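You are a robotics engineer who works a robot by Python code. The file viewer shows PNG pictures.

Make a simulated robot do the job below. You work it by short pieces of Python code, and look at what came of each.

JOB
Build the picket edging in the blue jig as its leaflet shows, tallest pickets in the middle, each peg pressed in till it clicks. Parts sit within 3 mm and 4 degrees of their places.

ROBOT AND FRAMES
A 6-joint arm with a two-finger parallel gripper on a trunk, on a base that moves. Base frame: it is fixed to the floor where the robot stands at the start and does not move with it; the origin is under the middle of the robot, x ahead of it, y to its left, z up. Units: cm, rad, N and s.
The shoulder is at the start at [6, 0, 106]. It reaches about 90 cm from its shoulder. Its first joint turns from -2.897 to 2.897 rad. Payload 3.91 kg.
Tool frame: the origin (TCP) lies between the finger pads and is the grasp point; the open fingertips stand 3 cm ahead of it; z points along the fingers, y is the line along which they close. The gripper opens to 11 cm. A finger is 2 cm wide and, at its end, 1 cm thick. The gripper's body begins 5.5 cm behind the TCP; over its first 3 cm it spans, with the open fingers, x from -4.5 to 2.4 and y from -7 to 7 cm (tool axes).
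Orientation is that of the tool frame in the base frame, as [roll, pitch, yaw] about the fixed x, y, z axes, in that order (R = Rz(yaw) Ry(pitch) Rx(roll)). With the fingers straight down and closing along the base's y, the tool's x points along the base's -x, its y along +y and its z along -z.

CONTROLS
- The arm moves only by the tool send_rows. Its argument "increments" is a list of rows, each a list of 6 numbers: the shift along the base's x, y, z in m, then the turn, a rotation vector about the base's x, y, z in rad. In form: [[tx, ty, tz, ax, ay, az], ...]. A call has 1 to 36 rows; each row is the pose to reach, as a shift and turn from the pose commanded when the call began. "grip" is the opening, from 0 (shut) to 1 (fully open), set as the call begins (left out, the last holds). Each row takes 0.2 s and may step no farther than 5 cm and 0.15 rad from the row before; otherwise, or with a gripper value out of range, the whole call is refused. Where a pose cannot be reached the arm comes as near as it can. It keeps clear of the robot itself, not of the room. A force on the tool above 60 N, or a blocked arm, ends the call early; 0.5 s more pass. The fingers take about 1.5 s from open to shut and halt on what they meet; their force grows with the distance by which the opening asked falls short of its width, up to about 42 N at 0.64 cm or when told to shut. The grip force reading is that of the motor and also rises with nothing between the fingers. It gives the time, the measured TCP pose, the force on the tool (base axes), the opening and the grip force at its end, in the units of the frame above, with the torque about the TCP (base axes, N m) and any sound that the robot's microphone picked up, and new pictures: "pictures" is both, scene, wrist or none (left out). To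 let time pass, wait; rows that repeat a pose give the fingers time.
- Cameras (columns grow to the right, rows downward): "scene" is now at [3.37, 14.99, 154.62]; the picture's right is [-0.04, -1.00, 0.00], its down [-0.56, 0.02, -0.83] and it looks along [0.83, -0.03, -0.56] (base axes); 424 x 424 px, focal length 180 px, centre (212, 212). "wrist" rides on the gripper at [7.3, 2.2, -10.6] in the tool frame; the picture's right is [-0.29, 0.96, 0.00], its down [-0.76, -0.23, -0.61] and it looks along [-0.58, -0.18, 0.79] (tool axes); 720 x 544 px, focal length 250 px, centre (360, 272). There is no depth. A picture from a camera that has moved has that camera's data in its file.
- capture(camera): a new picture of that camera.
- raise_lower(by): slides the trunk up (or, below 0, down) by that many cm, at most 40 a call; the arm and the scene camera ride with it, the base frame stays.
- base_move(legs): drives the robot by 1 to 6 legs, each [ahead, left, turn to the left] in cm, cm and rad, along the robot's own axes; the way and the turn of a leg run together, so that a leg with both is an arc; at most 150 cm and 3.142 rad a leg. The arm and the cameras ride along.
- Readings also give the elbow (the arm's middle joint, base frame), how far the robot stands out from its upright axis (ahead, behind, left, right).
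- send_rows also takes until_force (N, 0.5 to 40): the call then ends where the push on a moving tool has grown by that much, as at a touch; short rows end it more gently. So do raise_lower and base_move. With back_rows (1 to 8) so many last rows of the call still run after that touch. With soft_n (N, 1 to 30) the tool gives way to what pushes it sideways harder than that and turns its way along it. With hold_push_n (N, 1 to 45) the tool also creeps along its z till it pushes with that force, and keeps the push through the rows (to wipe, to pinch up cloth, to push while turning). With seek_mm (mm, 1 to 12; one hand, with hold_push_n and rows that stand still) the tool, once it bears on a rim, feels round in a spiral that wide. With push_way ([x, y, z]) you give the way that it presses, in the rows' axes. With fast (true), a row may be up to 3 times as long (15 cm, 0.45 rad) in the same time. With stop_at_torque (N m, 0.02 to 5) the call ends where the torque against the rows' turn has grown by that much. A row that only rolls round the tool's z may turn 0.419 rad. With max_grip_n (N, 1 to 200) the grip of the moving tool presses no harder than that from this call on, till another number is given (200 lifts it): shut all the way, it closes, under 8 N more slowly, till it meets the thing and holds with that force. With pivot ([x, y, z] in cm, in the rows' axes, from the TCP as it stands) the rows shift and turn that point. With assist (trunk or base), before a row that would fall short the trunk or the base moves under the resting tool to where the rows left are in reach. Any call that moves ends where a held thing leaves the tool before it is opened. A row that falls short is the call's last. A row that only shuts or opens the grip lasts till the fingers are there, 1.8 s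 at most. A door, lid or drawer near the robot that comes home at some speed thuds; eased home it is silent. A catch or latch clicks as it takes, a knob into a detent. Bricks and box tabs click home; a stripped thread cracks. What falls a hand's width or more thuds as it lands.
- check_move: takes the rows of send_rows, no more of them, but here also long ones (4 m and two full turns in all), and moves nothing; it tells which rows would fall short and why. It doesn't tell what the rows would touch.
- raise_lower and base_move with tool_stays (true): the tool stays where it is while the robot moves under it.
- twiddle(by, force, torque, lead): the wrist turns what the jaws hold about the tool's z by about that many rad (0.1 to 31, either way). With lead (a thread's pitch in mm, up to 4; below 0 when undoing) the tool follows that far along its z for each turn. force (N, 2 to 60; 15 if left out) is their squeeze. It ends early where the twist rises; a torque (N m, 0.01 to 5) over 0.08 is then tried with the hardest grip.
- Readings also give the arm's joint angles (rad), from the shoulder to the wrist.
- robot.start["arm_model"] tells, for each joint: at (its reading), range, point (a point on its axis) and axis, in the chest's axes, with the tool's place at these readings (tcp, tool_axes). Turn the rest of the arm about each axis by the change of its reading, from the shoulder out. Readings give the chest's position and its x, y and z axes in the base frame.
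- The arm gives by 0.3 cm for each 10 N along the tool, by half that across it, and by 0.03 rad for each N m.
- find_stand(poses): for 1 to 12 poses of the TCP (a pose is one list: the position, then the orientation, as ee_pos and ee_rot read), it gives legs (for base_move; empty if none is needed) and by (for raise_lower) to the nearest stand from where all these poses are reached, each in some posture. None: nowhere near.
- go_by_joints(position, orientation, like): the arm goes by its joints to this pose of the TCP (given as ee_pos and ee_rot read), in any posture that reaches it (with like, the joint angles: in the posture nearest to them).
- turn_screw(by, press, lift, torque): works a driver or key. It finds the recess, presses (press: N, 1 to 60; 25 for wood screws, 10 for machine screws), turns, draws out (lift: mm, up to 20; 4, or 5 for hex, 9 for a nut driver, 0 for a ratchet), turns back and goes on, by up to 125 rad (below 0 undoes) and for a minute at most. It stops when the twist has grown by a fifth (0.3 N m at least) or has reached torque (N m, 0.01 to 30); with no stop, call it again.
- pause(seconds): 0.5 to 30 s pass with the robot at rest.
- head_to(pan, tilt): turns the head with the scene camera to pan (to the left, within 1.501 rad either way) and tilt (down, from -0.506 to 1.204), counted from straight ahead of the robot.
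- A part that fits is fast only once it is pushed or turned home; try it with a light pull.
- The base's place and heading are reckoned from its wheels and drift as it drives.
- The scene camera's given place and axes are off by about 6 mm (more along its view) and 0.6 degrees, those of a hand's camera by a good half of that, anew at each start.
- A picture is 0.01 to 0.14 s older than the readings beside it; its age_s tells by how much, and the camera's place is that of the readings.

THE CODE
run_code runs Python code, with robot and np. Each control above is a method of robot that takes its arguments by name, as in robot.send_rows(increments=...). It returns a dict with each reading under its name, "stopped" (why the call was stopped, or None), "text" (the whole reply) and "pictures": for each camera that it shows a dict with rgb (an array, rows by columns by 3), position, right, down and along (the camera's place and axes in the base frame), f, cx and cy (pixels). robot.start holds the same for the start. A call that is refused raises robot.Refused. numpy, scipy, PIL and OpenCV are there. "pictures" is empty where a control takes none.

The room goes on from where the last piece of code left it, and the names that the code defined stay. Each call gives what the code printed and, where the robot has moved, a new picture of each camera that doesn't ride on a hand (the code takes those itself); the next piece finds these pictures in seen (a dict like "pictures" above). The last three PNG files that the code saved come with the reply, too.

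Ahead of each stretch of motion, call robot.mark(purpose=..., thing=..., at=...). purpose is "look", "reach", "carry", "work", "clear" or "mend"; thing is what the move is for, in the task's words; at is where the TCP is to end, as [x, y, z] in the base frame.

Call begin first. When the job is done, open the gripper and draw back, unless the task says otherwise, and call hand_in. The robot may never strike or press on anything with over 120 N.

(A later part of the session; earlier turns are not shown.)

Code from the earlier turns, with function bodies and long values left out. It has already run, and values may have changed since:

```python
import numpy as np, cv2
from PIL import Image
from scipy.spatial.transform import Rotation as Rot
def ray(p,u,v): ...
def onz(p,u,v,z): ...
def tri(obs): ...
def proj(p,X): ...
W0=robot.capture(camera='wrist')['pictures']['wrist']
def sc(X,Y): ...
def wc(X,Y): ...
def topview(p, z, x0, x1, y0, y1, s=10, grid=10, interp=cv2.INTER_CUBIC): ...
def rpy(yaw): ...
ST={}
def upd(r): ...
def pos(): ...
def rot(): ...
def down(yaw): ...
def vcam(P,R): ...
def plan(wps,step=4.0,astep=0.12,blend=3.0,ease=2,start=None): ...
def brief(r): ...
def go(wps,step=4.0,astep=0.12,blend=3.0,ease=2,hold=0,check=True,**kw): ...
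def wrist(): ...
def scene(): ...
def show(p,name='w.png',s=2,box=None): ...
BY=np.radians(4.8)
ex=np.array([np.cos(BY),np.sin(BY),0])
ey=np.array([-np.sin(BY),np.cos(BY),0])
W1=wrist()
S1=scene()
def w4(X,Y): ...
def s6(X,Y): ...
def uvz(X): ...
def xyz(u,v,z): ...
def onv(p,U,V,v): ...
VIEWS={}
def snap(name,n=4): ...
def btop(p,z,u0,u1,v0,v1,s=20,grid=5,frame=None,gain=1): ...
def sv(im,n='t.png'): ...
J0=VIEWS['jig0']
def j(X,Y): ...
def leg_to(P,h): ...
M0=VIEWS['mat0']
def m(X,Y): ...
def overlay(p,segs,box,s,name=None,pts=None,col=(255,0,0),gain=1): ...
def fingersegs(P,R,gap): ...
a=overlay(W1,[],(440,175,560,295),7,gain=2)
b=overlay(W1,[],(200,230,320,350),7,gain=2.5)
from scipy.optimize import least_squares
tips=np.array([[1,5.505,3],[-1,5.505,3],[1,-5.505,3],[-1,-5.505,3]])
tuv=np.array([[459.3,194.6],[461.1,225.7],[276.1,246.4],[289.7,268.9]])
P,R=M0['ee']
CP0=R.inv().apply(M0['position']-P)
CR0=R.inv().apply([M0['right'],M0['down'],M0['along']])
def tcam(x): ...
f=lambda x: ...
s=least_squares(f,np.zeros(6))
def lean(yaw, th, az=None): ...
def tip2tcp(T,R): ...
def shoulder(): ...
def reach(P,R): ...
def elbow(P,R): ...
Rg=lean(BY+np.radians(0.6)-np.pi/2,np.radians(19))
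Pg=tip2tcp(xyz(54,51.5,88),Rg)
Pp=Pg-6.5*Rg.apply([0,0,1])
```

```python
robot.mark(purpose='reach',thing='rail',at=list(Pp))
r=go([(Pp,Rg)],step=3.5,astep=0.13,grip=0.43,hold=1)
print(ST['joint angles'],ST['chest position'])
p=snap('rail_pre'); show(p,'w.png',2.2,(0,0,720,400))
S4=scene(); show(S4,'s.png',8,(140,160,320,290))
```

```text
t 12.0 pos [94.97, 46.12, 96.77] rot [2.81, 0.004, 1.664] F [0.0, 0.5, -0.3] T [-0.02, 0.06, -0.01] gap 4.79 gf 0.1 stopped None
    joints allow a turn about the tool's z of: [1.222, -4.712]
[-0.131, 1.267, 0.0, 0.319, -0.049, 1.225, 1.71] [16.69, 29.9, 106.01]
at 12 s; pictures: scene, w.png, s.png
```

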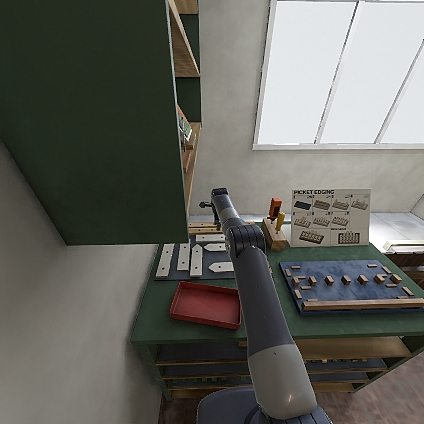

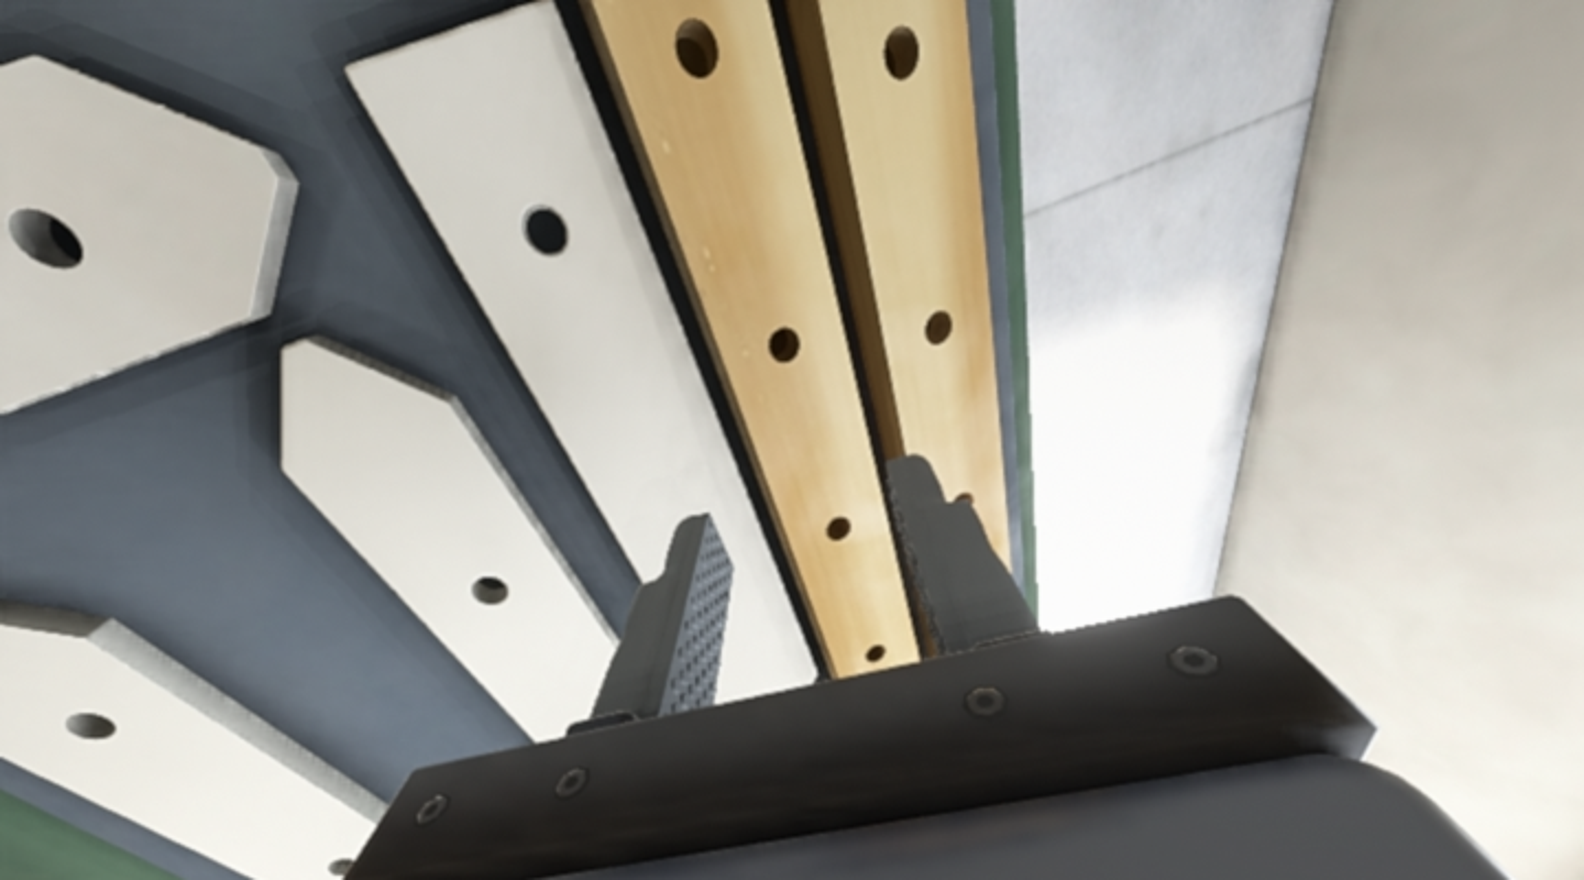

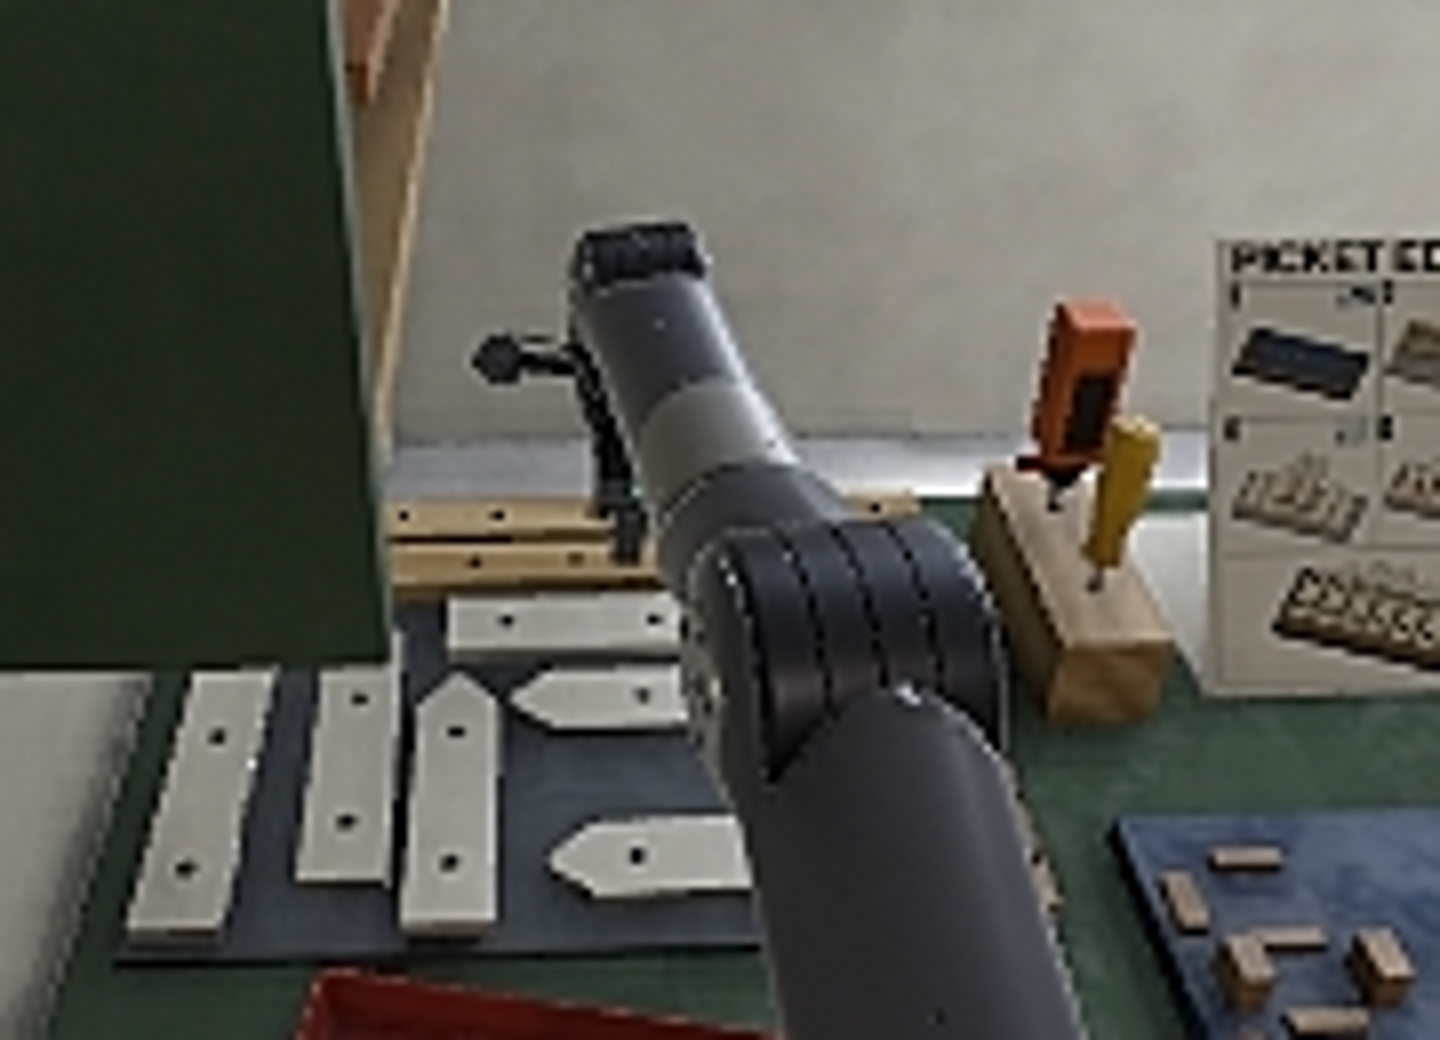

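```python
from scipy.ndimage import map_coordinates, gaussian_filter1d
def samp(p,X,img=None):
    uv=proj(p,X)-.5
    g=p['rgb'].astype(float).mean(2) if img is None else img
    return map_coordinates(g,[uv[...,1],uv[...,0]],order=3 if False else 1,mode='nearest')
def fit_hole(p,U,V,z,r=0.5,sign=1,win=0.3,img=None,it=3,arc=None):
    c=onz(p,U,V,z); an=np.linspace(0,2*np.pi,48,endpoint=False) if arc is None else arc
    d=np.stack([np.cos(an),np.sin(an),0*an],1)
    for k in range(it):
        w=win if k==0 else win*0.5
        rr=np.linspace(r-w,r+w,41)
        g=samp(p,c+d[:,None,:]*rr[None,:,None],img)
        gr=sign*gaussian_filter1d(g,0.03/(rr[1]-rr[0]),axis=1,order=1)
        m_=np.clip(gr-0.5*gr.max(1,keepdims=True),0,None)+1e-9
        re=(m_*rr).sum(1)/m_.sum(1); Q=c[:2]+d[:,:2]*re[:,None]
        s=least_squares(lambda x:np.linalg.norm(Q-x[:2],axis=1)-x[2],np.r_[c[:2],r],loss='soft_l1',f_scale=0.02)
        c=np.r_[s.x[:2],z]; r=s.x[2]
    return proj(p,c),c,r,np.median(np.abs(s.fun))
RP=VIEWS['rail_pre']; W0['ee']=(np.array(robot.start['ee_pos']),Rot.from_euler('xyz',robot.start['ee_rot'])); VIEWS['w0']=W0
raw={ # name: [(view,u,v)], z
 'sA_b':([('mat0',821/2.2,299/2.2),('jig0',40+1502/2.4,501/2.4),('w0',659,272)],88.1),
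 'sA_t':([('mat0',1031/2.2,237/2.2),('rail_pre',91/2.2,726/2.2)],88.1),
 'mA_b':([('mat0',838/2.2,517/2.2),('jig0',40+1403/2.4,673/2.4)],88.1),
 'mA_t':([('mat0',1001/2.2,486/2.2),('rail_pre',490/2.2,590/2.2)],88.1),
 'tA_t':([('mat0',982/2.2,584/2.2),('jig0',40+1516/2.4,720/2.4)],88.1),
 'tA_b':([('rail_pre',546/2.2,229/2.2)],88.1),
 'sB_t':([('mat0',1225/2.2,398/2.2),('rail_pre',46/2.2,238/2.2)],88.1),
 'sB_b':([('mat0',1284/2.2,170/2.2)],88.1),
 'mB_b':([('mat0',1410/2.2,216/2.2)],88.1),'mB_t':([('mat0',1334/2.2,427/2.2)],88.1),'tB_t':([('mat0',1538/2.2,335/2.2)],88.1),
 'r1_4':([('rail_pre',697/2.2,48/2.2)],89),'r1_3':([('rail_pre',784/2.2,344/2.2)],89),'r1_2':([('rail_pre',838/2.2,529/2.2)],89),'r1_1':([('rail_pre',875/2.2,653/2.2),('mat0',867/2.2,668/2.2)],89),
 'r1_0':([('mat0',775/2.2,682/2.2)],89),
 'r2_4':([('rail_pre',901/2.2,53/2.2)],89),'r2_3':([('rail_pre',938/2.2,328/2.2)],89)}
OBS=[]
for n,(os_,z) in raw.items():
    for vn,U,V in os_:
        uv,c,r_,e=fit_hole(VIEWS[vn],U,V,z,0.5 if n[0]!='r' else 0.45)
        OBS.append((n,vn,uv)); print(n,vn,(uv-[U,V]).round(1),uvz(c).round(2),round(r_,3),round(e,3))
show(RP,'w.png',8,(250,190,470,330))
```

```text
sA_b mat0 [0.5 0.7] [29.39 42.29 88.1 ] 0.501 0.004
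sA_b jig0 [0.1 0.4] [29.09 42.39 88.1 ] 0.498 0.006
sA_b w0 [ 0.1 -0. ] [28.93 42.23 88.1 ] 0.459 0.01
sA_t mat0 [0.7 0.6] [28.82 52.32 88.1 ] 0.518 0.008
sA_t rail_pre [-0.   0.2] [28.9  51.86 88.1 ] 0.542 0.005
mA_b mat0 [-0.   0.3] [41.63 41.21 88.1 ] 0.514 0.005
mA_b jig0 [0.4 0.3] [41.28 41.29 88.1 ] 0.493 0.008
mA_t mat0 [0.2 0.4] [41.52 51.25 88.1 ] 0.505 0.006
mA_t rail_pre [0.1 0.5] [41.65 50.8  88.1 ] 0.556 0.004
tA_t mat0 [0.2 0.3] [48.84 50.17 88.1 ] 0.497 0.004
tA_t jig0 [0.3 0.3] [48.48 50.24 88.1 ] 0.487 0.007
tA_b rail_pre [0.4 1.6] [48.88 59.78 88.1 ] 0.529 0.009
sB_t mat0 [0.1 0. ] [38.53 63.1  88.1 ] 0.515 0.009
sB_t rail_pre [0.3 0.8] [38.66 62.68 88.1 ] 0.554 0.004
sB_b mat0 [0.3 0.3] [28.48 62.95 88.1 ] 0.535 0.009
mB_b mat0 [0.3 0.8] [31.49 69.15 88.1 ] 0.548 0.007
mB_t mat0 [0.1 0.3] [41.54 69.58 88.1 ] 0.534 0.008
tB_t mat0 [0.5 0.3] [38.36 77.96 88.1 ] 0.533 0.006
r1_4 rail_pre [-0.   0.4] [54.13 62.11 89.  ] 0.526 0.005
r1_3 rail_pre [0.2 0.7] [54.25 54.99 89.  ] 0.507 0.005
r1_2 rail_pre [ 0.3 -0. ] [54.37 47.86 89.  ] 0.493 0.006
r1_1 rail_pre [0.3 0.3] [54.49 40.72 89.  ] 0.469 0.005
r1_1 mat0 [-0.4 -0.1] [54.34 41.37 89.  ] 0.395 0.007
r1_0 mat0 [ 0.2 -0. ] [54.47 34.31 89.  ] 0.412 0.005
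r2_4 rail_pre [0.3 0.2] [59.57 60.77 89.  ] 0.517 0.004
r2_3 rail_pre [0.3 0. ] [59.7  53.65 89.  ] 0.512 0.004
at 12 s; pictures: w.png
```

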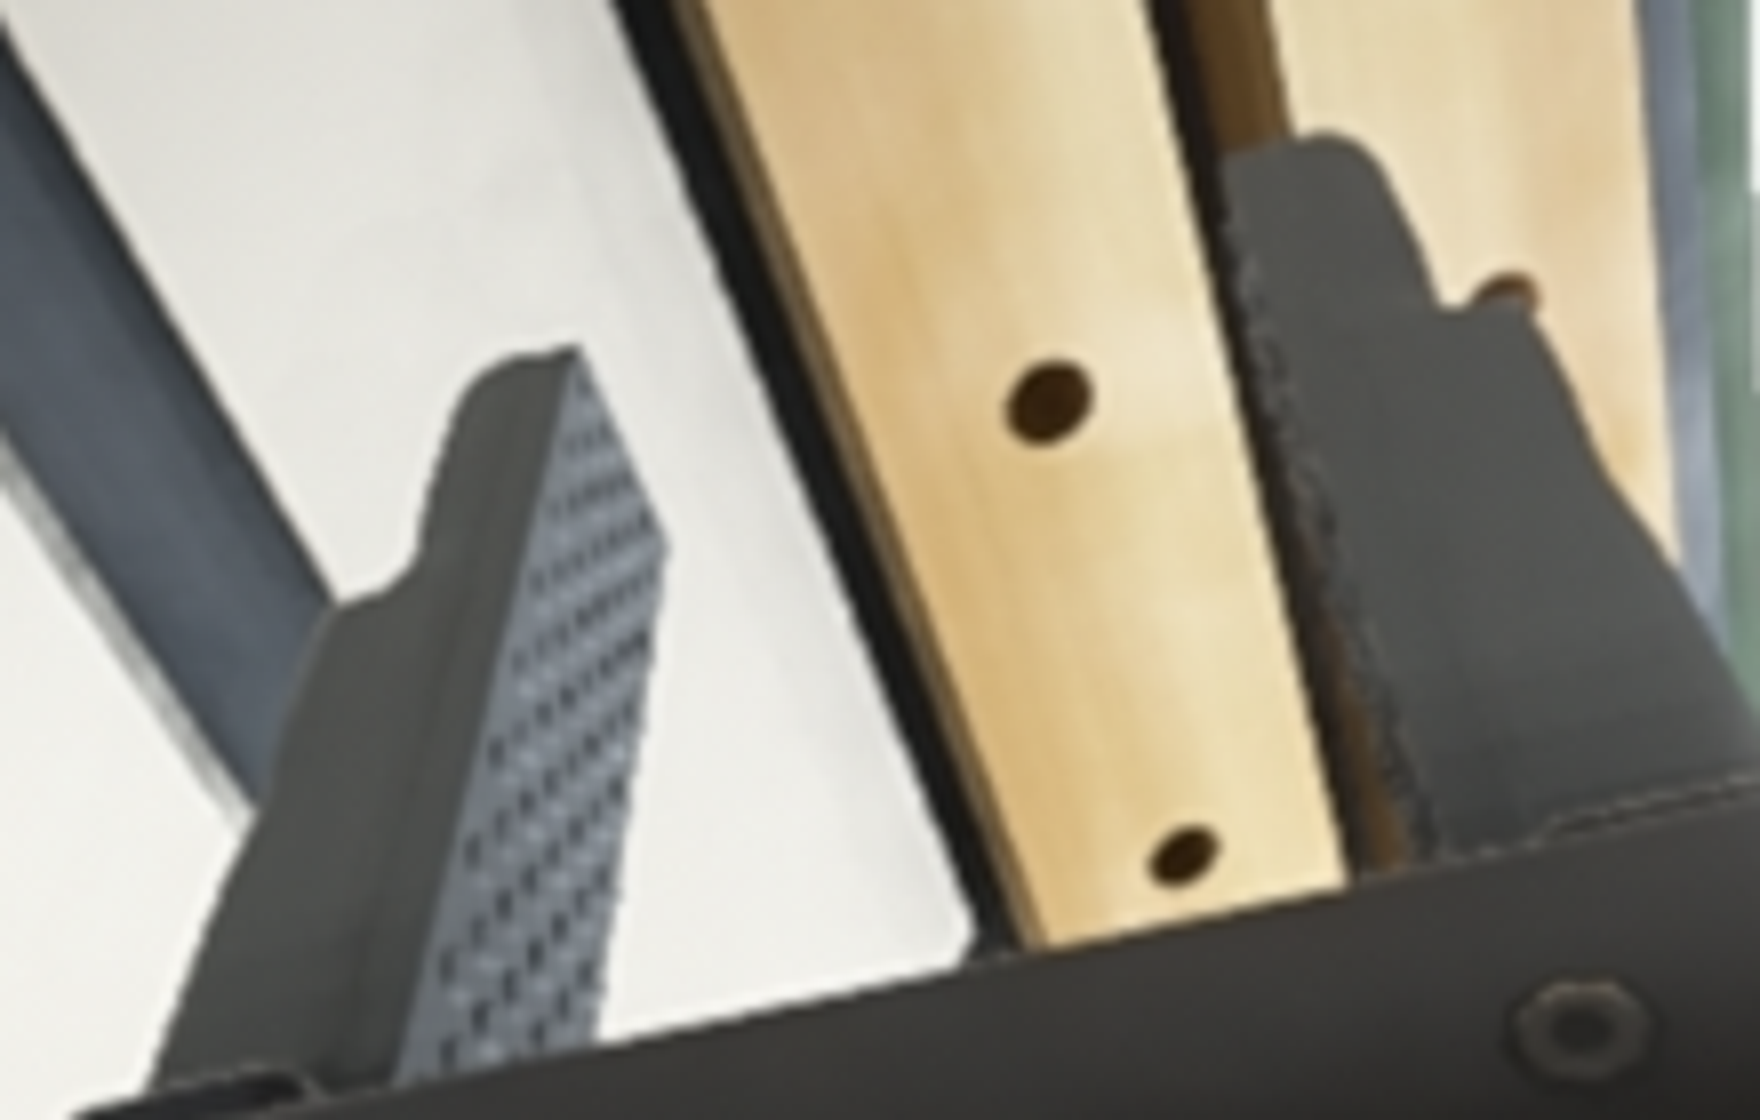

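```python
def camR(p): return Rot.from_matrix(np.array([p['right'],p['down'],p['along']]).T)
def nominal():
    ps=[];rs=[]
    for p in VIEWS.values():
        P,R=p['ee']; ps.append(R.inv().apply(p['position']-P)); rs.append((R.inv()*camR(p)).as_quat())
    return np.mean(ps,0),Rot.from_quat(rs).mean(),np.std(ps,0)
NP,NR,sd=nominal(); print(NP,NR.as_matrix().T.round(4),sd)
def mk(P,R,p=None):
    a=R.as_matrix().T; d=dict(position=np.array(P),right=a[0],down=a[1],along=a[2],f=249.6,cx=360.,cy=272.)
    if p is not None: d['rgb']=p['rgb']
    return d
def toolpose(p):  # tool pose from the camera's reported place
    R=camR(p)*NR.inv(); return p['position']-R.apply(NP),R
def truecam(p,x,dv=np.zeros(6)):
    P,R=toolpose(p); P=P+dv[:3]; R=Rot.from_rotvec(dv[3:])*R
    return mk(P+R.apply(NP+x[:3]),R*Rot.from_rotvec(x[3:6])*NR,p)
FT=[([1,5.505,3],[459.3,194.6]),([-1,5.505,3],[461.1,225.7]),([1,-5.505,3],[276.1,246.4]),([-1,-5.505,3],[289.7,268.9]),
    ([1,-2.395,3],[322.25,233.1]),([-1,-2.395,3],[333.5,258.5]),([1,2.395,3],[402.75,209.75])]
names=list(raw); vn_=['mat0','rail_pre','jig0','w0']
def unpack(x):
    c=x[:6]; zp,zr=x[6:8]; dr=x[8:11]; dv=x[11:35].reshape(4,6); pts=x[35:-2].reshape(-1,2); return c,zp,zr,dr,dv,pts,x[-2:]
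def res(x):
    c,zp,zr,dr,dv,pts,fg=unpack(x); out=[c[:3]/0.35,c[3:]/0.006,dr/[0.5,0.5,0.005],(dv/[.04,.04,.04,.001,.001,.001]).ravel(),fg/[0.05,0.05]]
    X={n:np.r_[pts[i],zr if n[0]=='r' else zp] for i,n in enumerate(names)}
    cams={v:truecam(VIEWS[v],c,dv[i]) for i,v in enumerate(vn_)}
    for n,v,uv in OBS:
        Y=X[n]
        if v in('jig0','w0'): Y=Rot.from_euler('z',dr[2]).apply(Y)+[dr[0],dr[1],0]
        out.append((proj(cams[v],Y)-uv)/0.25)
    for a in ['sA','mA','tA','sB','mB']: out.append([(np.linalg.norm(X[a+'_b']-X[a+'_t'])-10)/0.02])
    for a,b in [('r1_0','r1_1'),('r1_1','r1_2'),('r1_2','r1_3'),('r1_3','r1_4'),('r2_3','r2_4')]: out.append([(np.linalg.norm(X[a]-X[b])-7)/0.02])
    tc=mk(NP+c[:3],Rot.from_rotvec(c[3:])*NR)
    for T,uv in FT: out.append((proj(tc,np.array(T)*[1+fg[0],1,1]+[0,0,fg[1]])-uv)/0.7)
    return np.concatenate(out)
x0=np.r_[np.zeros(6),88.1,89,np.zeros(27),np.concatenate([onz(VIEWS[raw[n][0][0][0]],*raw[n][0][0][1:],raw[n][1])[:2] for n in names]),0,0]
s=least_squares(res,x0,x_scale='jac'); c,zp,zr,dr,dv,pts,fg=unpack(s.x); CAL=c.copy()
cov=np.linalg.inv(s.jac.T@s.jac); print('cal',c.round(4),np.sqrt(np.diag(cov))[:8].round(4),zp,zr,dr,fg,2*s.cost); print(dv.round(4))
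PT={n:np.r_[pts[i],zr if n[0]=='r' else zp] for i,n in enumerate(names)}
for n in names: print(n,uvz(PT[n]).round(2))
print(s.fun[-14:].round(1))
```

```text
[  7.29641431   2.25873968 -10.52725328] [[-2.895e-01  9.572e-01 -2.000e-04]
 [-7.602e-01 -2.301e-01 -6.076e-01]
 [-5.817e-01 -1.757e-01  7.942e-01]] [0.10739839 0.05611772 0.06883379]
cal [-0.1356 -0.4642  0.3265 -0.0006  0.001  -0.    ] [0.0347 0.0287 0.0687 0.0013 0.0015 0.0019 0.0816 0.0814] 87.89603882830579 88.88392119060072 [-4.08939535e-01 -1.15522970e-01  1.59693107e-06] [-0.039912    0.01519969] 21.04920213744959
[[-0.0431 -0.0061 -0.0337 -0.0005  0.0008  0.0003]
 [ 0.0405  0.0054  0.0204 -0.      0.     -0.    ]
 [-0.0134 -0.0029 -0.0099 -0.0002  0.0001  0.0003]
 [ 0.016   0.0037  0.0233  0.0008 -0.0008 -0.0004]]
sA_b [29.45 41.84 87.9 ]
sA_t [28.89 51.83 87.9 ]
mA_b [41.61 40.77 87.9 ]
mA_t [41.48 50.77 87.9 ]
tA_t [48.75 49.66 87.9 ]
tA_b [48.61 59.65 87.9 ]
sB_t [38.52 62.51 87.9 ]
sB_b [28.52 62.39 87.9 ]
mB_b [31.53 68.56 87.9 ]
mB_t [41.52 68.97 87.9 ]
tB_t [38.36 77.31 87.9 ]
r1_4 [53.77 61.94 88.88]
r1_3 [53.89 54.94 88.88]
r1_2 [54.   47.94 88.88]
r1_1 [54.12 40.94 88.88]
r1_0 [54.26 33.94 88.88]
r2_4 [59.11 60.62 88.88]
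r2_3 [59.24 53.63 88.88]
[-0.4  0.5 -0.2  0.2 -0.6 -0.9  0.1  1.   0.5 -0.5  0.6 -0.3 -0.9  1.3]
at 12 s; pictures: none, as the robot has not moved
```

```python
def C(p): 
    q=truecam(p,CAL); q['ee']=toolpose(p); return q
RPc=C(RP); M0c=C(M0)
def edges(p,A,B,n=400,thr=6,sig=0.03,spread=None,img=None):
    A=np.array(A,float);B=np.array(B,float);L=np.linalg.norm(B-A);t=np.linspace(0,1,n)
    X=A+(B-A)*t[:,None]
    g=samp(p,X,img) if spread is None else np.mean([samp(p,X+np.array(spread)*k,img) for k in np.linspace(-1,1,9)],0)
    d=gaussian_filter1d(g,sig/(L/n),order=1)/(L/n)*0.1
    out=[]
    from scipy.signal import find_peaks
    for i in find_peaks(np.abs(d),height=thr,distance=max(1,int(0.12/(L/n))))[0]:
        h=int(0.15/(L/n)); lo,hi=max(0,i-h),min(n,i+h+1); w=np.clip(d[lo:hi]*np.sign(d[i])-0.5*abs(d[i]),0,None)
        out.append((A+(B-A)*(w@t[lo:hi])/w.sum(),d[i]))
    return out
print('cam',uvz(RPc['position']))
for v in [60.5,57]:
  for z in [87.9,88.88]:
    print(v,z,[(round(uvz(X)[0],2),round(d)) for X,d in edges(RPc,xyz(42,v,z),xyz(64,v,z),1200,spread=ey*0.3)])
print('cam',uvz(M0c['position']))
for u in [27,33]:
    print(u,[(round(uvz(X)[1],2),round(d)) for X,d in edges(M0c,xyz(u,57,87.9),xyz(u,80,87.9),1200,thr=3,spread=ex*0.3)])
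for v in [44,47]:
    print(v,[(round(uvz(X)[0],2),round(d)) for X,d in edges(M0c,xyz(22,v,87.9),xyz(55,v,87.9),1600,thr=3,spread=ey*0.3)])
sv(btop(RPc,87.9,30,66,38,68,36,grid=2))
```

```text
cam [ 49.06308795  58.89585515 106.97040604]
60.5 87.9 [(np.float64(42.13), -8), (np.float64(42.18), -11), (np.float64(45.73), -14), (np.float64(45.79), -8), (np.float64(46.04), 122), (np.float64(50.52), -9), (np.float64(51.05), -106), (np.float64(51.59), 32), (np.float64(51.88), 73), (np.float64(55.96), 6), (np.float64(56.15), -116), (np.float64(56.62), 16), (np.float64(57.47), 92), (np.float64(59.11), -69), (np.float64(60.11), 64), (np.float64(61.72), -45), (np.float64(62.52), -18), (np.float64(63.27), 79)]
60.5 88.88 [(np.float64(42.17), -20), (np.float64(42.55), -12), (np.float64(42.66), -10), (np.float64(45.9), -15), (np.float64(45.95), -8), (np.float64(46.2), 126), (np.float64(50.45), -9), (np.float64(50.94), -109), (np.float64(51.46), 33), (np.float64(51.74), 76), (np.float64(55.78), -121), (np.float64(56.23), 17), (np.float64(57.04), 96), (np.float64(58.6), -82), (np.float64(59.54), 79), (np.float64(61.07), -47), (np.float64(61.82), -18), (np.float64(62.54), 80)]
57 87.9 [(np.float64(43.63), -26), (np.float64(43.71), -24), (np.float64(44.14), -11), (np.float64(45.71), -12), (np.float64(45.84), -8), (np.float64(46.09), 105), (np.float64(50.41), -7), (np.float64(51.09), -95), (np.float64(51.64), 33), (np.float64(51.94), 64), (np.float64(56.21), -103), (np.float64(56.68), 15), (np.float64(57.54), 88), (np.float64(61.79), -42), (np.float64(62.56), -17), (np.float64(63.31), 67)]
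57 88.88 [(np.float64(44.02), -27), (np.float64(44.4), -21), (np.float64(45.89), -12), (np.float64(46.0), -8), (np.float64(46.24), 109), (np.float64(50.33), -7), (np.float64(50.99), -100), (np.float64(51.51), 34), (np.float64(51.8), 66), (np.float64(55.84), -108), (np.float64(56.29), 16), (np.float64(57.1), 92), (np.float64(61.14), -44), (np.float64(61.87), -17), (np.float64(62.58), 69)]
cam [ 24.26945212  41.42270804 118.19639727]
27 [(np.float64(58.62), -3), (np.float64(59.0), -4), (np.float64(59.22), 44), (np.float64(59.56), 3), (np.float64(59.88), 28), (np.float64(64.69), 4), (np.float64(64.94), -82), (np.float64(65.21), 6), (np.float64(69.94), 3), (np.float64(70.54), 5)]
33 [(np.float64(59.02), -4), (np.float64(59.29), 42), (np.float64(59.62), 3), (np.float64(59.97), 22), (np.float64(64.74), 3), (np.float64(65.03), -78), (np.float64(65.3), 38), (np.float64(65.64), 8), (np.float64(66.15), 30), (np.float64(71.2), -62), (np.float64(71.49), 5), (np.float64(72.8), -3), (np.float64(73.32), -4), (np.float64(73.62), 38), (np.float64(74.27), 4), (np.float64(74.77), 18)]
44 [(np.float64(22.84), -4), (np.float64(23.56), -12), (np.float64(23.9), 27), (np.float64(25.62), -4), (np.float64(26.42), -10), (np.float64(26.82), 70), (np.float64(31.91), -68), (np.float64(32.21), 5), (np.float64(33.42), 3), (np.float64(38.0), -5), (np.float64(38.24), -6), (np.float64(38.61), 13), (np.float64(39.12), 47), (np.float64(44.18), -47), (np.float64(45.16), -4), (np.float64(45.62), 9), (np.float64(46.39), 42), (np.float64(51.45), -37), (np.float64(51.93), 3), (np.float64(53.13), 24)]
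47 [(np.float64(22.84), -4), (np.float64(23.51), -14), (np.float64(23.84), 32), (np.float64(25.47), -4), (np.float64(26.05), -6), (np.float64(26.28), -11), (np.float64(26.67), 83), (np.float64(31.47), 3), (np.float64(31.74), -68), (np.float64(32.05), 5), (np.float64(32.08), 5), (np.float64(33.26), 3), (np.float64(37.84), -4), (np.float64(38.21), -6), (np.float64(38.57), 15), (np.float64(39.08), 47), (np.float64(44.15), -48), (np.float64(45.17), -4), (np.float64(45.61), 9), (np.float64(46.35), 40), (np.float64(51.42), -36), (np.float64(51.99), 3), (np.float64(53.09), 24), (np.float64(54.92), -8)]
at 12 s; pictures: t.png
```

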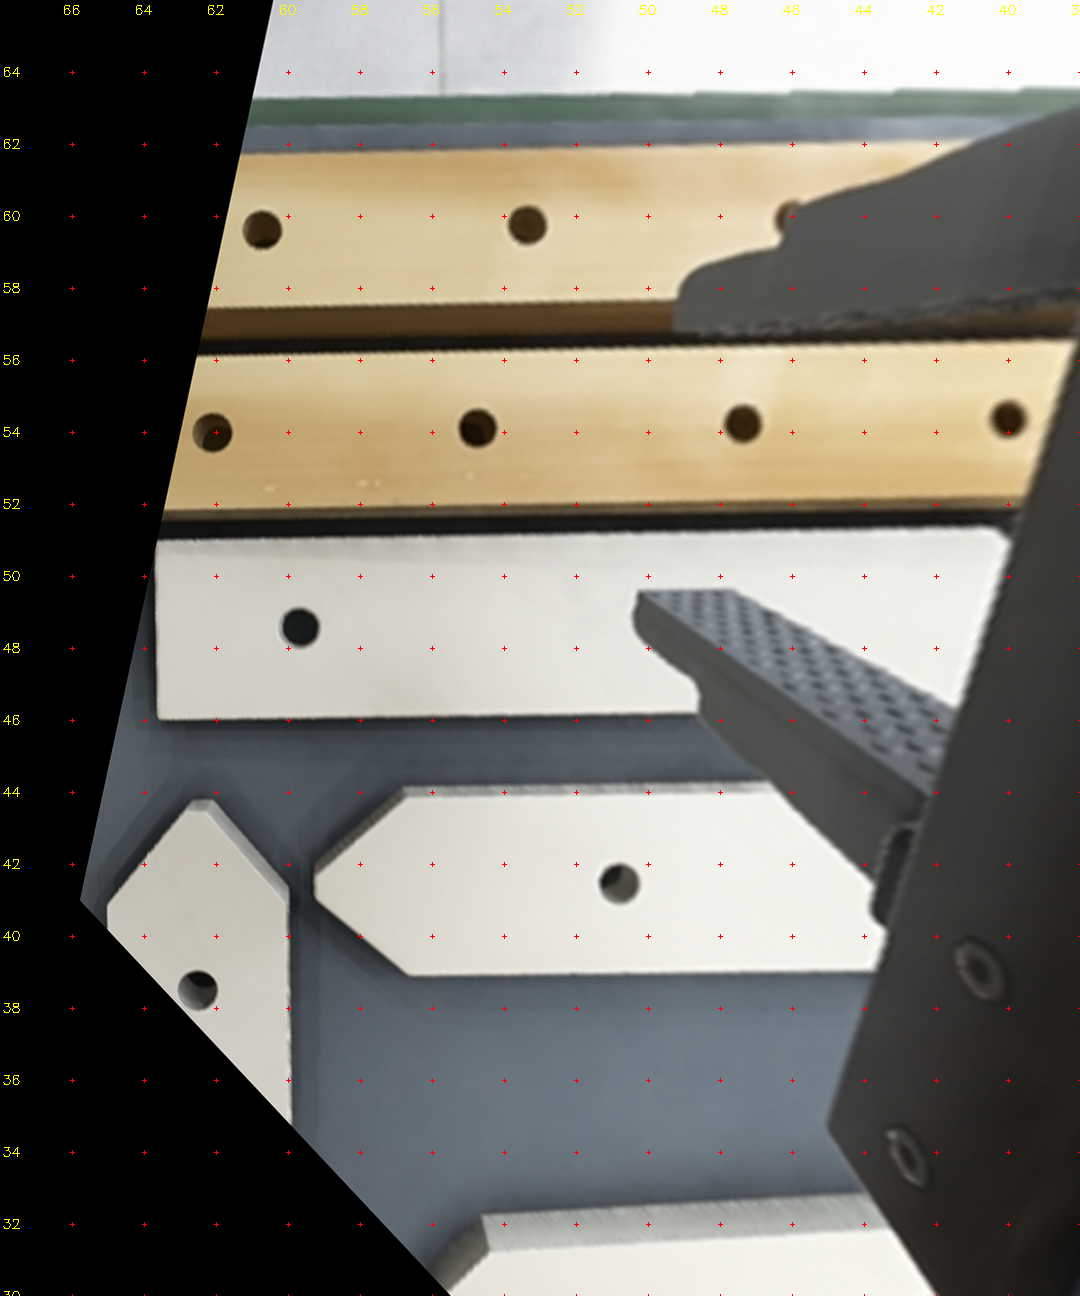

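```python
print('shelf corner',uvz(onz(S4,140+390/8,160+663/8,129.7)),uvz(tri([(S4,140+390/8,160+663/8),(S1,212/3,617/3)])[0]))
print('shoulder',uvz(shoulder()),ST['robot x, y, heading'])
def overlap(th,w=4,t=2): return (t-np.sin(th))*np.cos(th)-w*np.sin(th)
for th in [10,12,14,16,19]:
    R=lean(BY+np.radians(.9)-np.pi/2,np.radians(th)); P=tip2tcp(xyz(52.7,51.4,87.6),R)
    print(th,round(overlap(np.radians(th)),2),round(reach(P,R),2),robot.check_move(increments=plan([(P,R)]))['text'][:150])
```

```text
shelf corner [  0.70327552  61.0834354  129.7       ] [  1.899729    61.12883506 128.88146643]
shoulder [-22.59007716  42.12915127 106.00103   ] [16.32, 29.73, 0.1]
10 1.1 71.97 would fall short: row 3, 4 (row 3: joint 3 at its end (1 is at the shoulder); short by 2.2 cm and 0.052 rad; no clear posture reaches the last pose fr
12 0.92 71.16 would fall short: row 3, 4 (row 3: joint 3 at its end (1 is at the shoulder); short by 1.1 cm and 0.017 rad; no clear posture reaches the last pose fr
14 0.74 70.36 would fall short: row 4 (row 4: joint 3 at its end (1 is at the shoulder); short by 1.0 cm and 0.017 rad; no clear posture reaches the last pose from 
16 0.56 69.56 every row is in reach
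19 0.28 68.38 every row is in reach
at 12 s; pictures: scene
```

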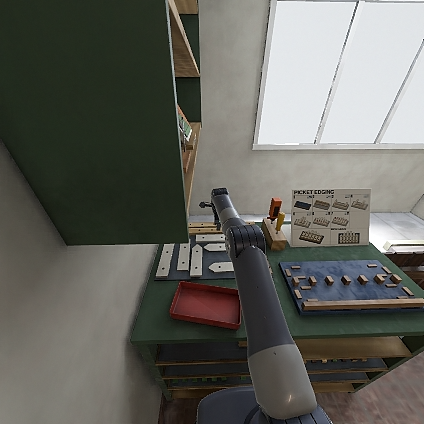

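```python
robot.mark(purpose='reach',thing='rail',at=list(pos()))
r=upd(robot.base_move(legs=[[0.6,5.5,0.0]],tool_stays=True)); brief(r)
print(ST['robot x, y, heading'],uvz(shoulder()))
p=snap('rail_pre2'); q=C(p)
def locate(q,names_,r=0.5):
    out={}
    for n in names_:
        uv=proj(q,PT[n]); _,c,r_,e=fit_hole(q,*uv,PT[n][2],r,win=0.35); out[n]=c; print(n,uvz(c).round(2),(uvz(c)-uvz(PT[n])).round(2),round(r_,2),round(e,3))
    return out
L=locate(q,['tA_b','mA_t','sB_t','r1_4','r1_3','r1_2','r2_4','r2_3'])
show(p,'w.png',2,(0,0,720,400))
```

```text
t 13.8 pos [95.01, 46.14, 96.82] rot [2.81, 0.004, 1.666] F [1.1, 0.1, -0.2] T [-0.01, -0.02, 0.0] gap 4.79 gf 0.0 stopped None
[16.63, 35.58, 0.098] [-21.88274236  47.81108637 105.921628  ]
tA_b [48.53 59.67 87.9 ] [-0.08  0.02  0.  ] 0.52 0.009
mA_t [41.39 50.8  87.9 ] [-0.09  0.03  0.  ] 0.55 0.003
sB_t [38.43 62.53 87.9 ] [-0.08  0.02  0.  ] 0.55 0.004
r1_4 [53.69 61.95 88.88] [-0.08  0.01  0.  ] 0.52 0.004
r1_3 [53.8  54.95 88.88] [-0.08  0.01  0.  ] 0.5 0.003
r1_2 [53.92 47.96 88.88] [-0.08  0.02  0.  ] 0.49 0.007
r2_4 [59.04 60.63 88.88] [-0.08  0.01  0.  ] 0.51 0.004
r2_3 [59.16 53.63 88.88] [-0.08  0.01  0.  ] 0.5 0.003
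at 14 s; pictures: scene, w.png
```

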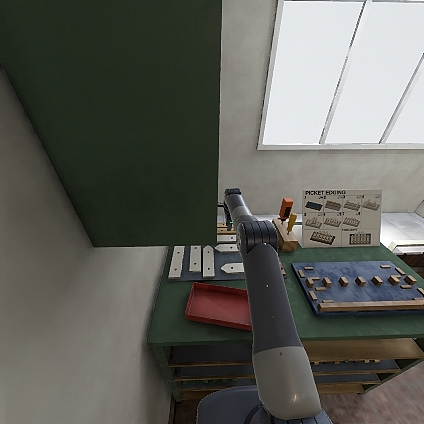

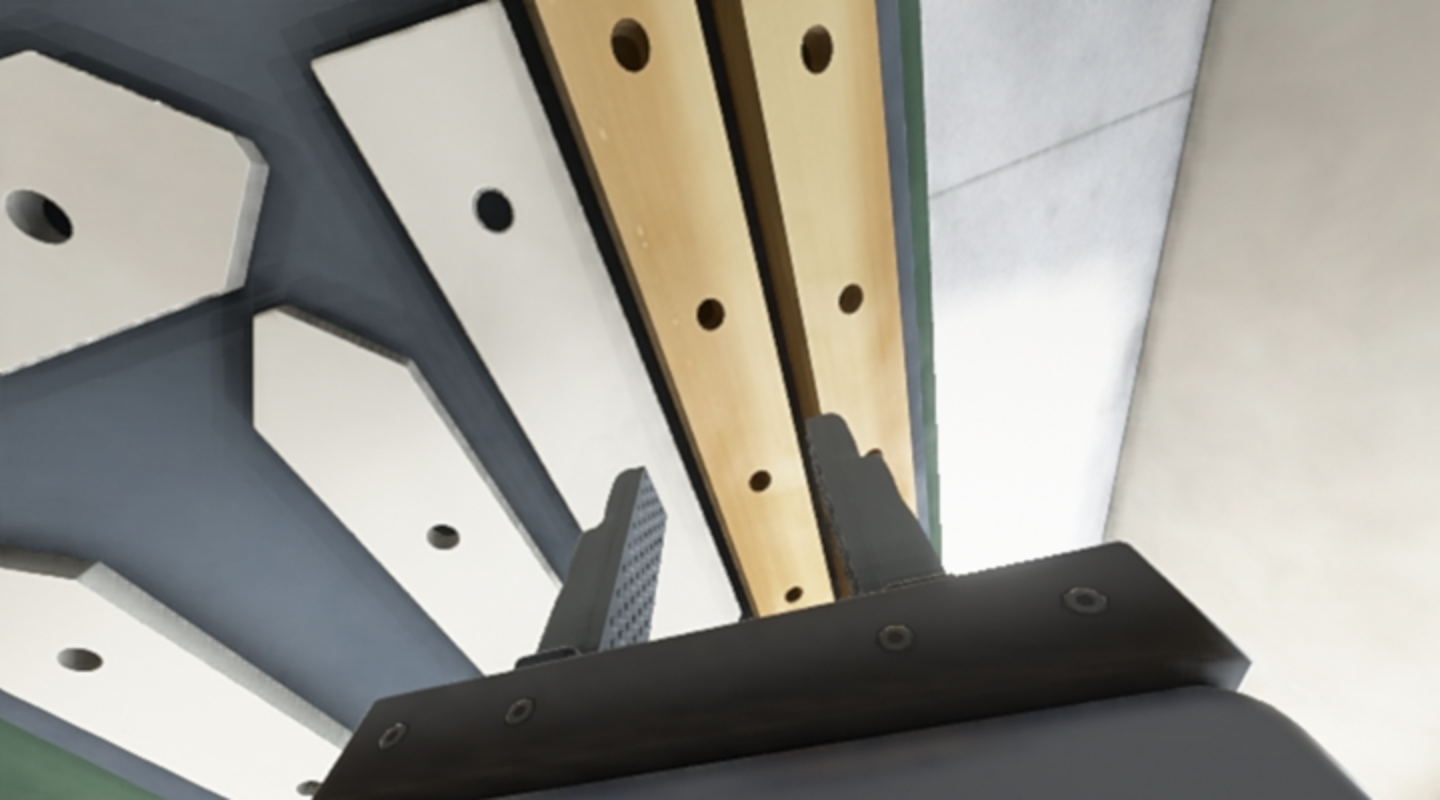

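```python
for n in PT: PT[n]=PT[n]+ex*-0.08+ey*0.02
TP={}
def sync():
    p=wrist(); TP['P'],TP['R']=toolpose(p); return p
def pos(): return TP['P'].copy()
def rot(): return TP['R']
_upd=upd
def upd(r):
    _upd(r); sync(); return r
sync(); print(pos(),Pp,ST['ee_pos'],(rot()*Rg.inv()).as_rotvec())
def snap(name,n=4):
    ps=[wrist() for _ in range(n)]; p=dict(ps[0]); p['rgb']=np.mean([q['rgb'].astype(float) for q in ps],0).round().astype('u1')
    p['ee']=(np.array(ST['ee_pos']),Rot.from_euler('xyz',ST['ee_rot'])); p['base']=ST['robot x, y, heading']; p['gap']=ST['finger_gap']; VIEWS[name]=p; return p
def at(X,R,tp): return np.array(X)-R.apply(tp)   # TCP that puts tool point tp at X
def where(tp): return uvz(pos()+rot().apply(tp)).round(2)
ZM=86.87
g=4.79; NO=[0,-g/2-1,3]; NI=[0,-g/2,3]; FI=[0,g/2,3]
Rg=lean(np.radians(5.6)-np.pi/2,np.radians(19),np.radians(5.6))
robot.mark(purpose='work',thing='medium picket',at=list(at(xyz(42.2,47.4,ZM+0.4),Rg,NO)))
r=go([(at(xyz(44.45,47.4,ZM+2.0),Rg,NO),Rg)],step=3.0,ease=1)
print(where(NO),where(NI),where(FI))
p=snap('a'); q=C(p); overlay(q,fingersegs(*q['ee'],g),(200,0,560,330),4,'w.png')
```

```text
[94.98078058 46.17085876 96.81702351] [95.09837232 45.95676733 96.98242647] [95.01, 46.14, 96.82] [-1.63699664e-05 -5.45163076e-04  4.51019019e-04]
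t 15.1 pos [91.35, 41.42, 92.9] rot [2.81, 0.004, 1.666] F [-0.1, 0.6, -0.4] T [0.02, 0.0, 0.0] gap 4.79 gf 0.0 stopped None
    joints allow a turn about the tool's z of: [1.396, -4.538]
[44.6  47.26 89.02] [45.54 47.27 89.34] [50.07 47.34 90.9 ]
at 15 s; pictures: scene, w.png
```

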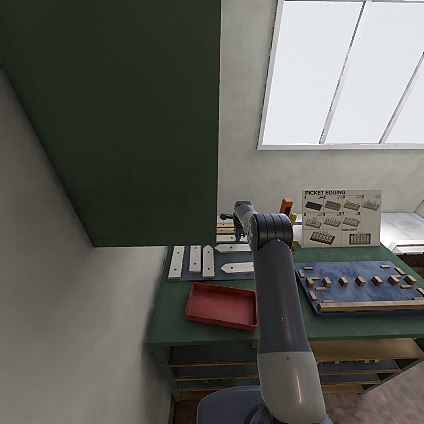

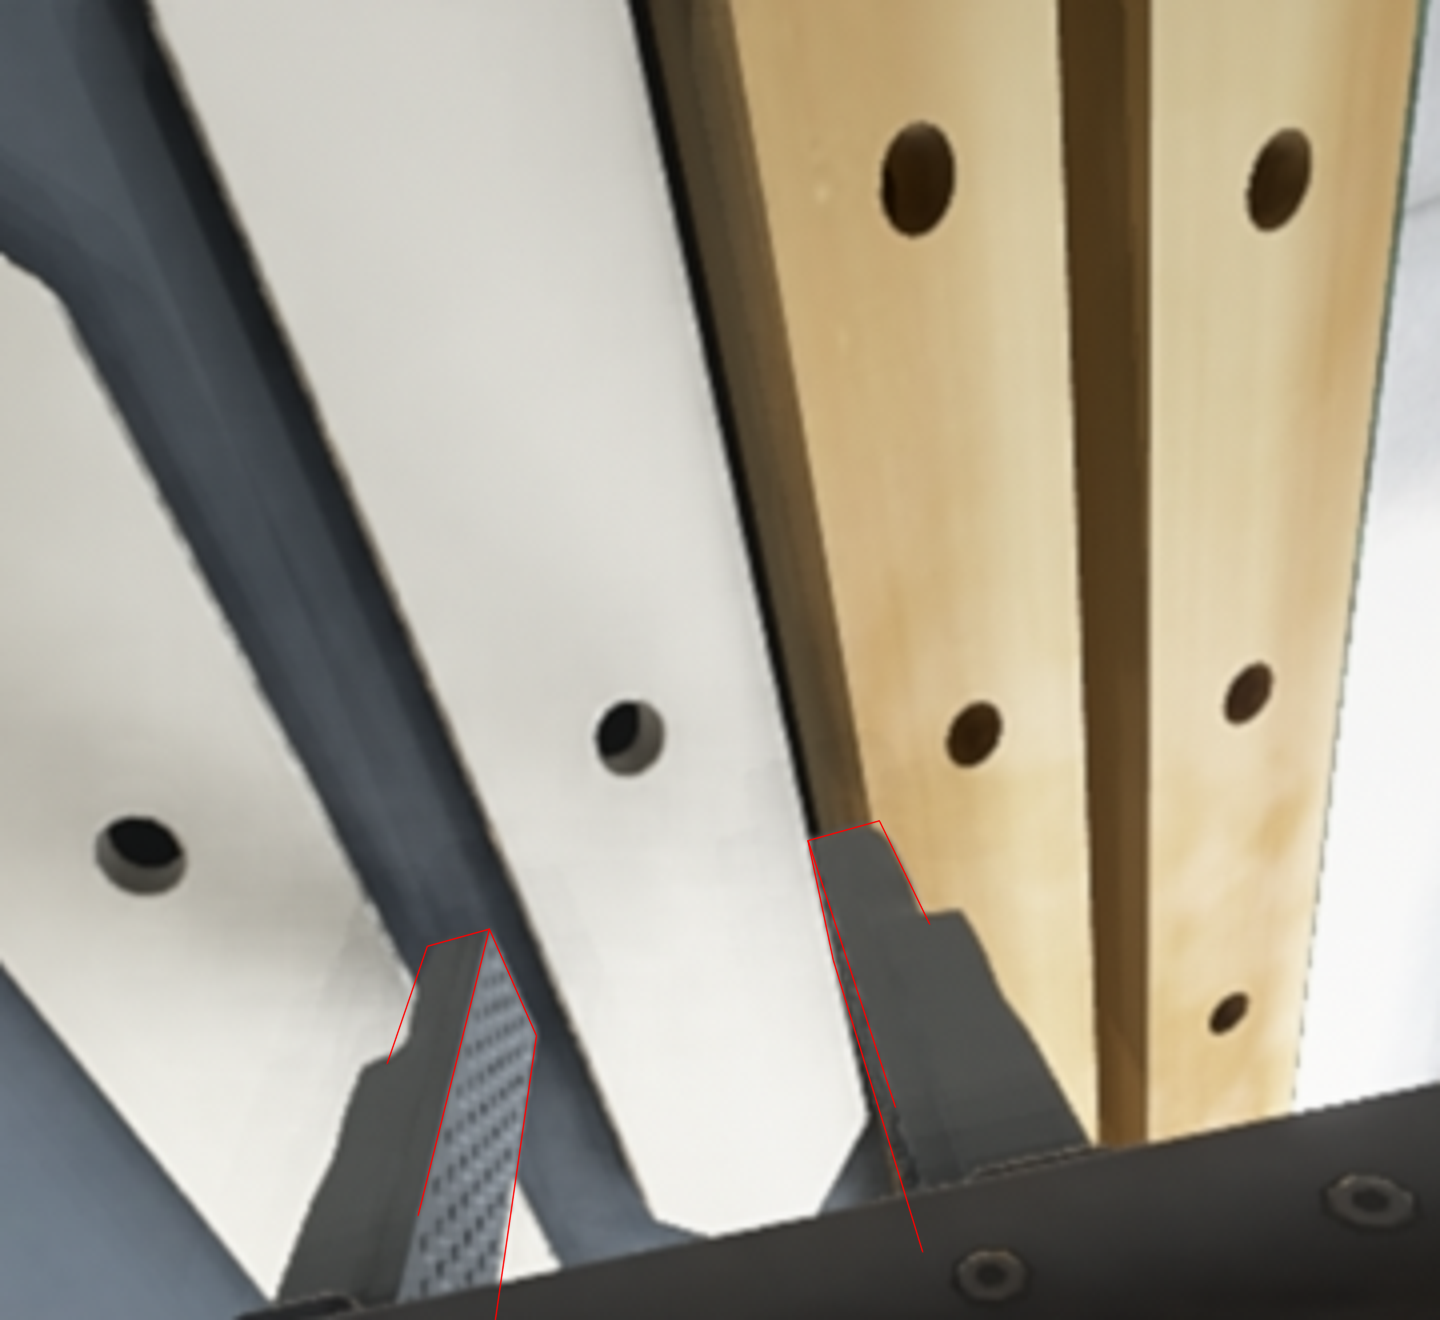

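```python
CMD={'P':at(xyz(44.45,47.4,ZM+2.0),Rg,NO)+np.array([0.117,-0.214,0.165]),'R':Rg}
def go(wps,step=4.0,astep=0.12,blend=3.0,ease=2,hold=0,check=True,quiet=False,**kw):
    rows=plan(wps,step,astep,blend,ease,start=(CMD['P'],CMD['R'])); rows+= [rows[-1]]*hold
    return send(rows,check,quiet,**kw)
def send(rows,check=True,quiet=False,**kw):
    assert len(rows)<=36,len(rows)
    if check:
        c=robot.check_move(increments=rows)
        if 'every row is in reach' not in c['text']: raise RuntimeError(c['text'])
    r=upd(robot.send_rows(increments=rows,**kw))
    if r['stopped'] or 'hold_push_n' in kw or 'soft_n' in kw: CMD['P'],CMD['R']=pos(),rot()
    else: CMD['P']=CMD['P']+np.array(rows[-1][:3])*100; CMD['R']=Rot.from_rotvec(rows[-1][3:])*CMD['R']
    brief(r); print('    uvz',uvz(pos()).round(2),'err',(pos()-CMD['P']).round(2),(rot()*CMD['R'].inv()).as_rotvec().round(4))
    return r
def brief(r):
    print('t',r.get('time_s'),'F',r.get('contact_force'),'T',r.get('torque'),'gap',r.get('finger_gap'),'gf',r.get('grasp_force'),'stopped',r.get('stopped'))
    for l in r['text'].split('\n'):
        if not any(l.startswith(k) for k in ('time_s','ee_pos','ee_rot','contact_force','torque','finger_gap','grasp_force','joint angles','elbow','trunk travel','robot x','stands out','chest','head pan','joints allow','stopped')): print('   ',l)
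L=locate(q,['tA_t','mA_t','r1_3','r1_2','r2_3'])
r=go([(at(xyz(44.45,47.4,ZM+0.35),Rg,NO),Rg),(at(xyz(42.15,47.4,ZM+0.35),Rg,NO),Rg)],step=0.8,blend=0.3,ease=1,until_force=8)
print(where(NO))
p=snap('b'); q=C(p); show(p,'w.png',3,(100,0,600,380))
```

```text
tA_t [48.74 49.63 87.9 ] [ 0.07 -0.05  0.  ] 0.56 0.006
mA_t [41.44 50.69 87.9 ] [ 0.05 -0.1   0.  ] 0.57 0.006
r1_3 [53.88 54.9  88.88] [ 0.07 -0.06  0.  ] 0.51 0.003
r1_2 [54.02 47.9  88.88] [ 0.09 -0.06  0.  ] 0.5 0.004
r2_3 [59.23 53.59 88.88] [ 0.07 -0.05  0.  ] 0.51 0.006
t 17.2 F [0.2, -0.9, 0.6] T [0.01, 0.02, -0.04] gap 4.76 gf 0.1 stopped None
    uvz [44.15 47.82 90.98] err [-0.27  0.37 -0.18] [-0.0044 -0.0002 -0.0029]
[41.91 47.78 87.04]
at 17 s; pictures: scene, w.png
```

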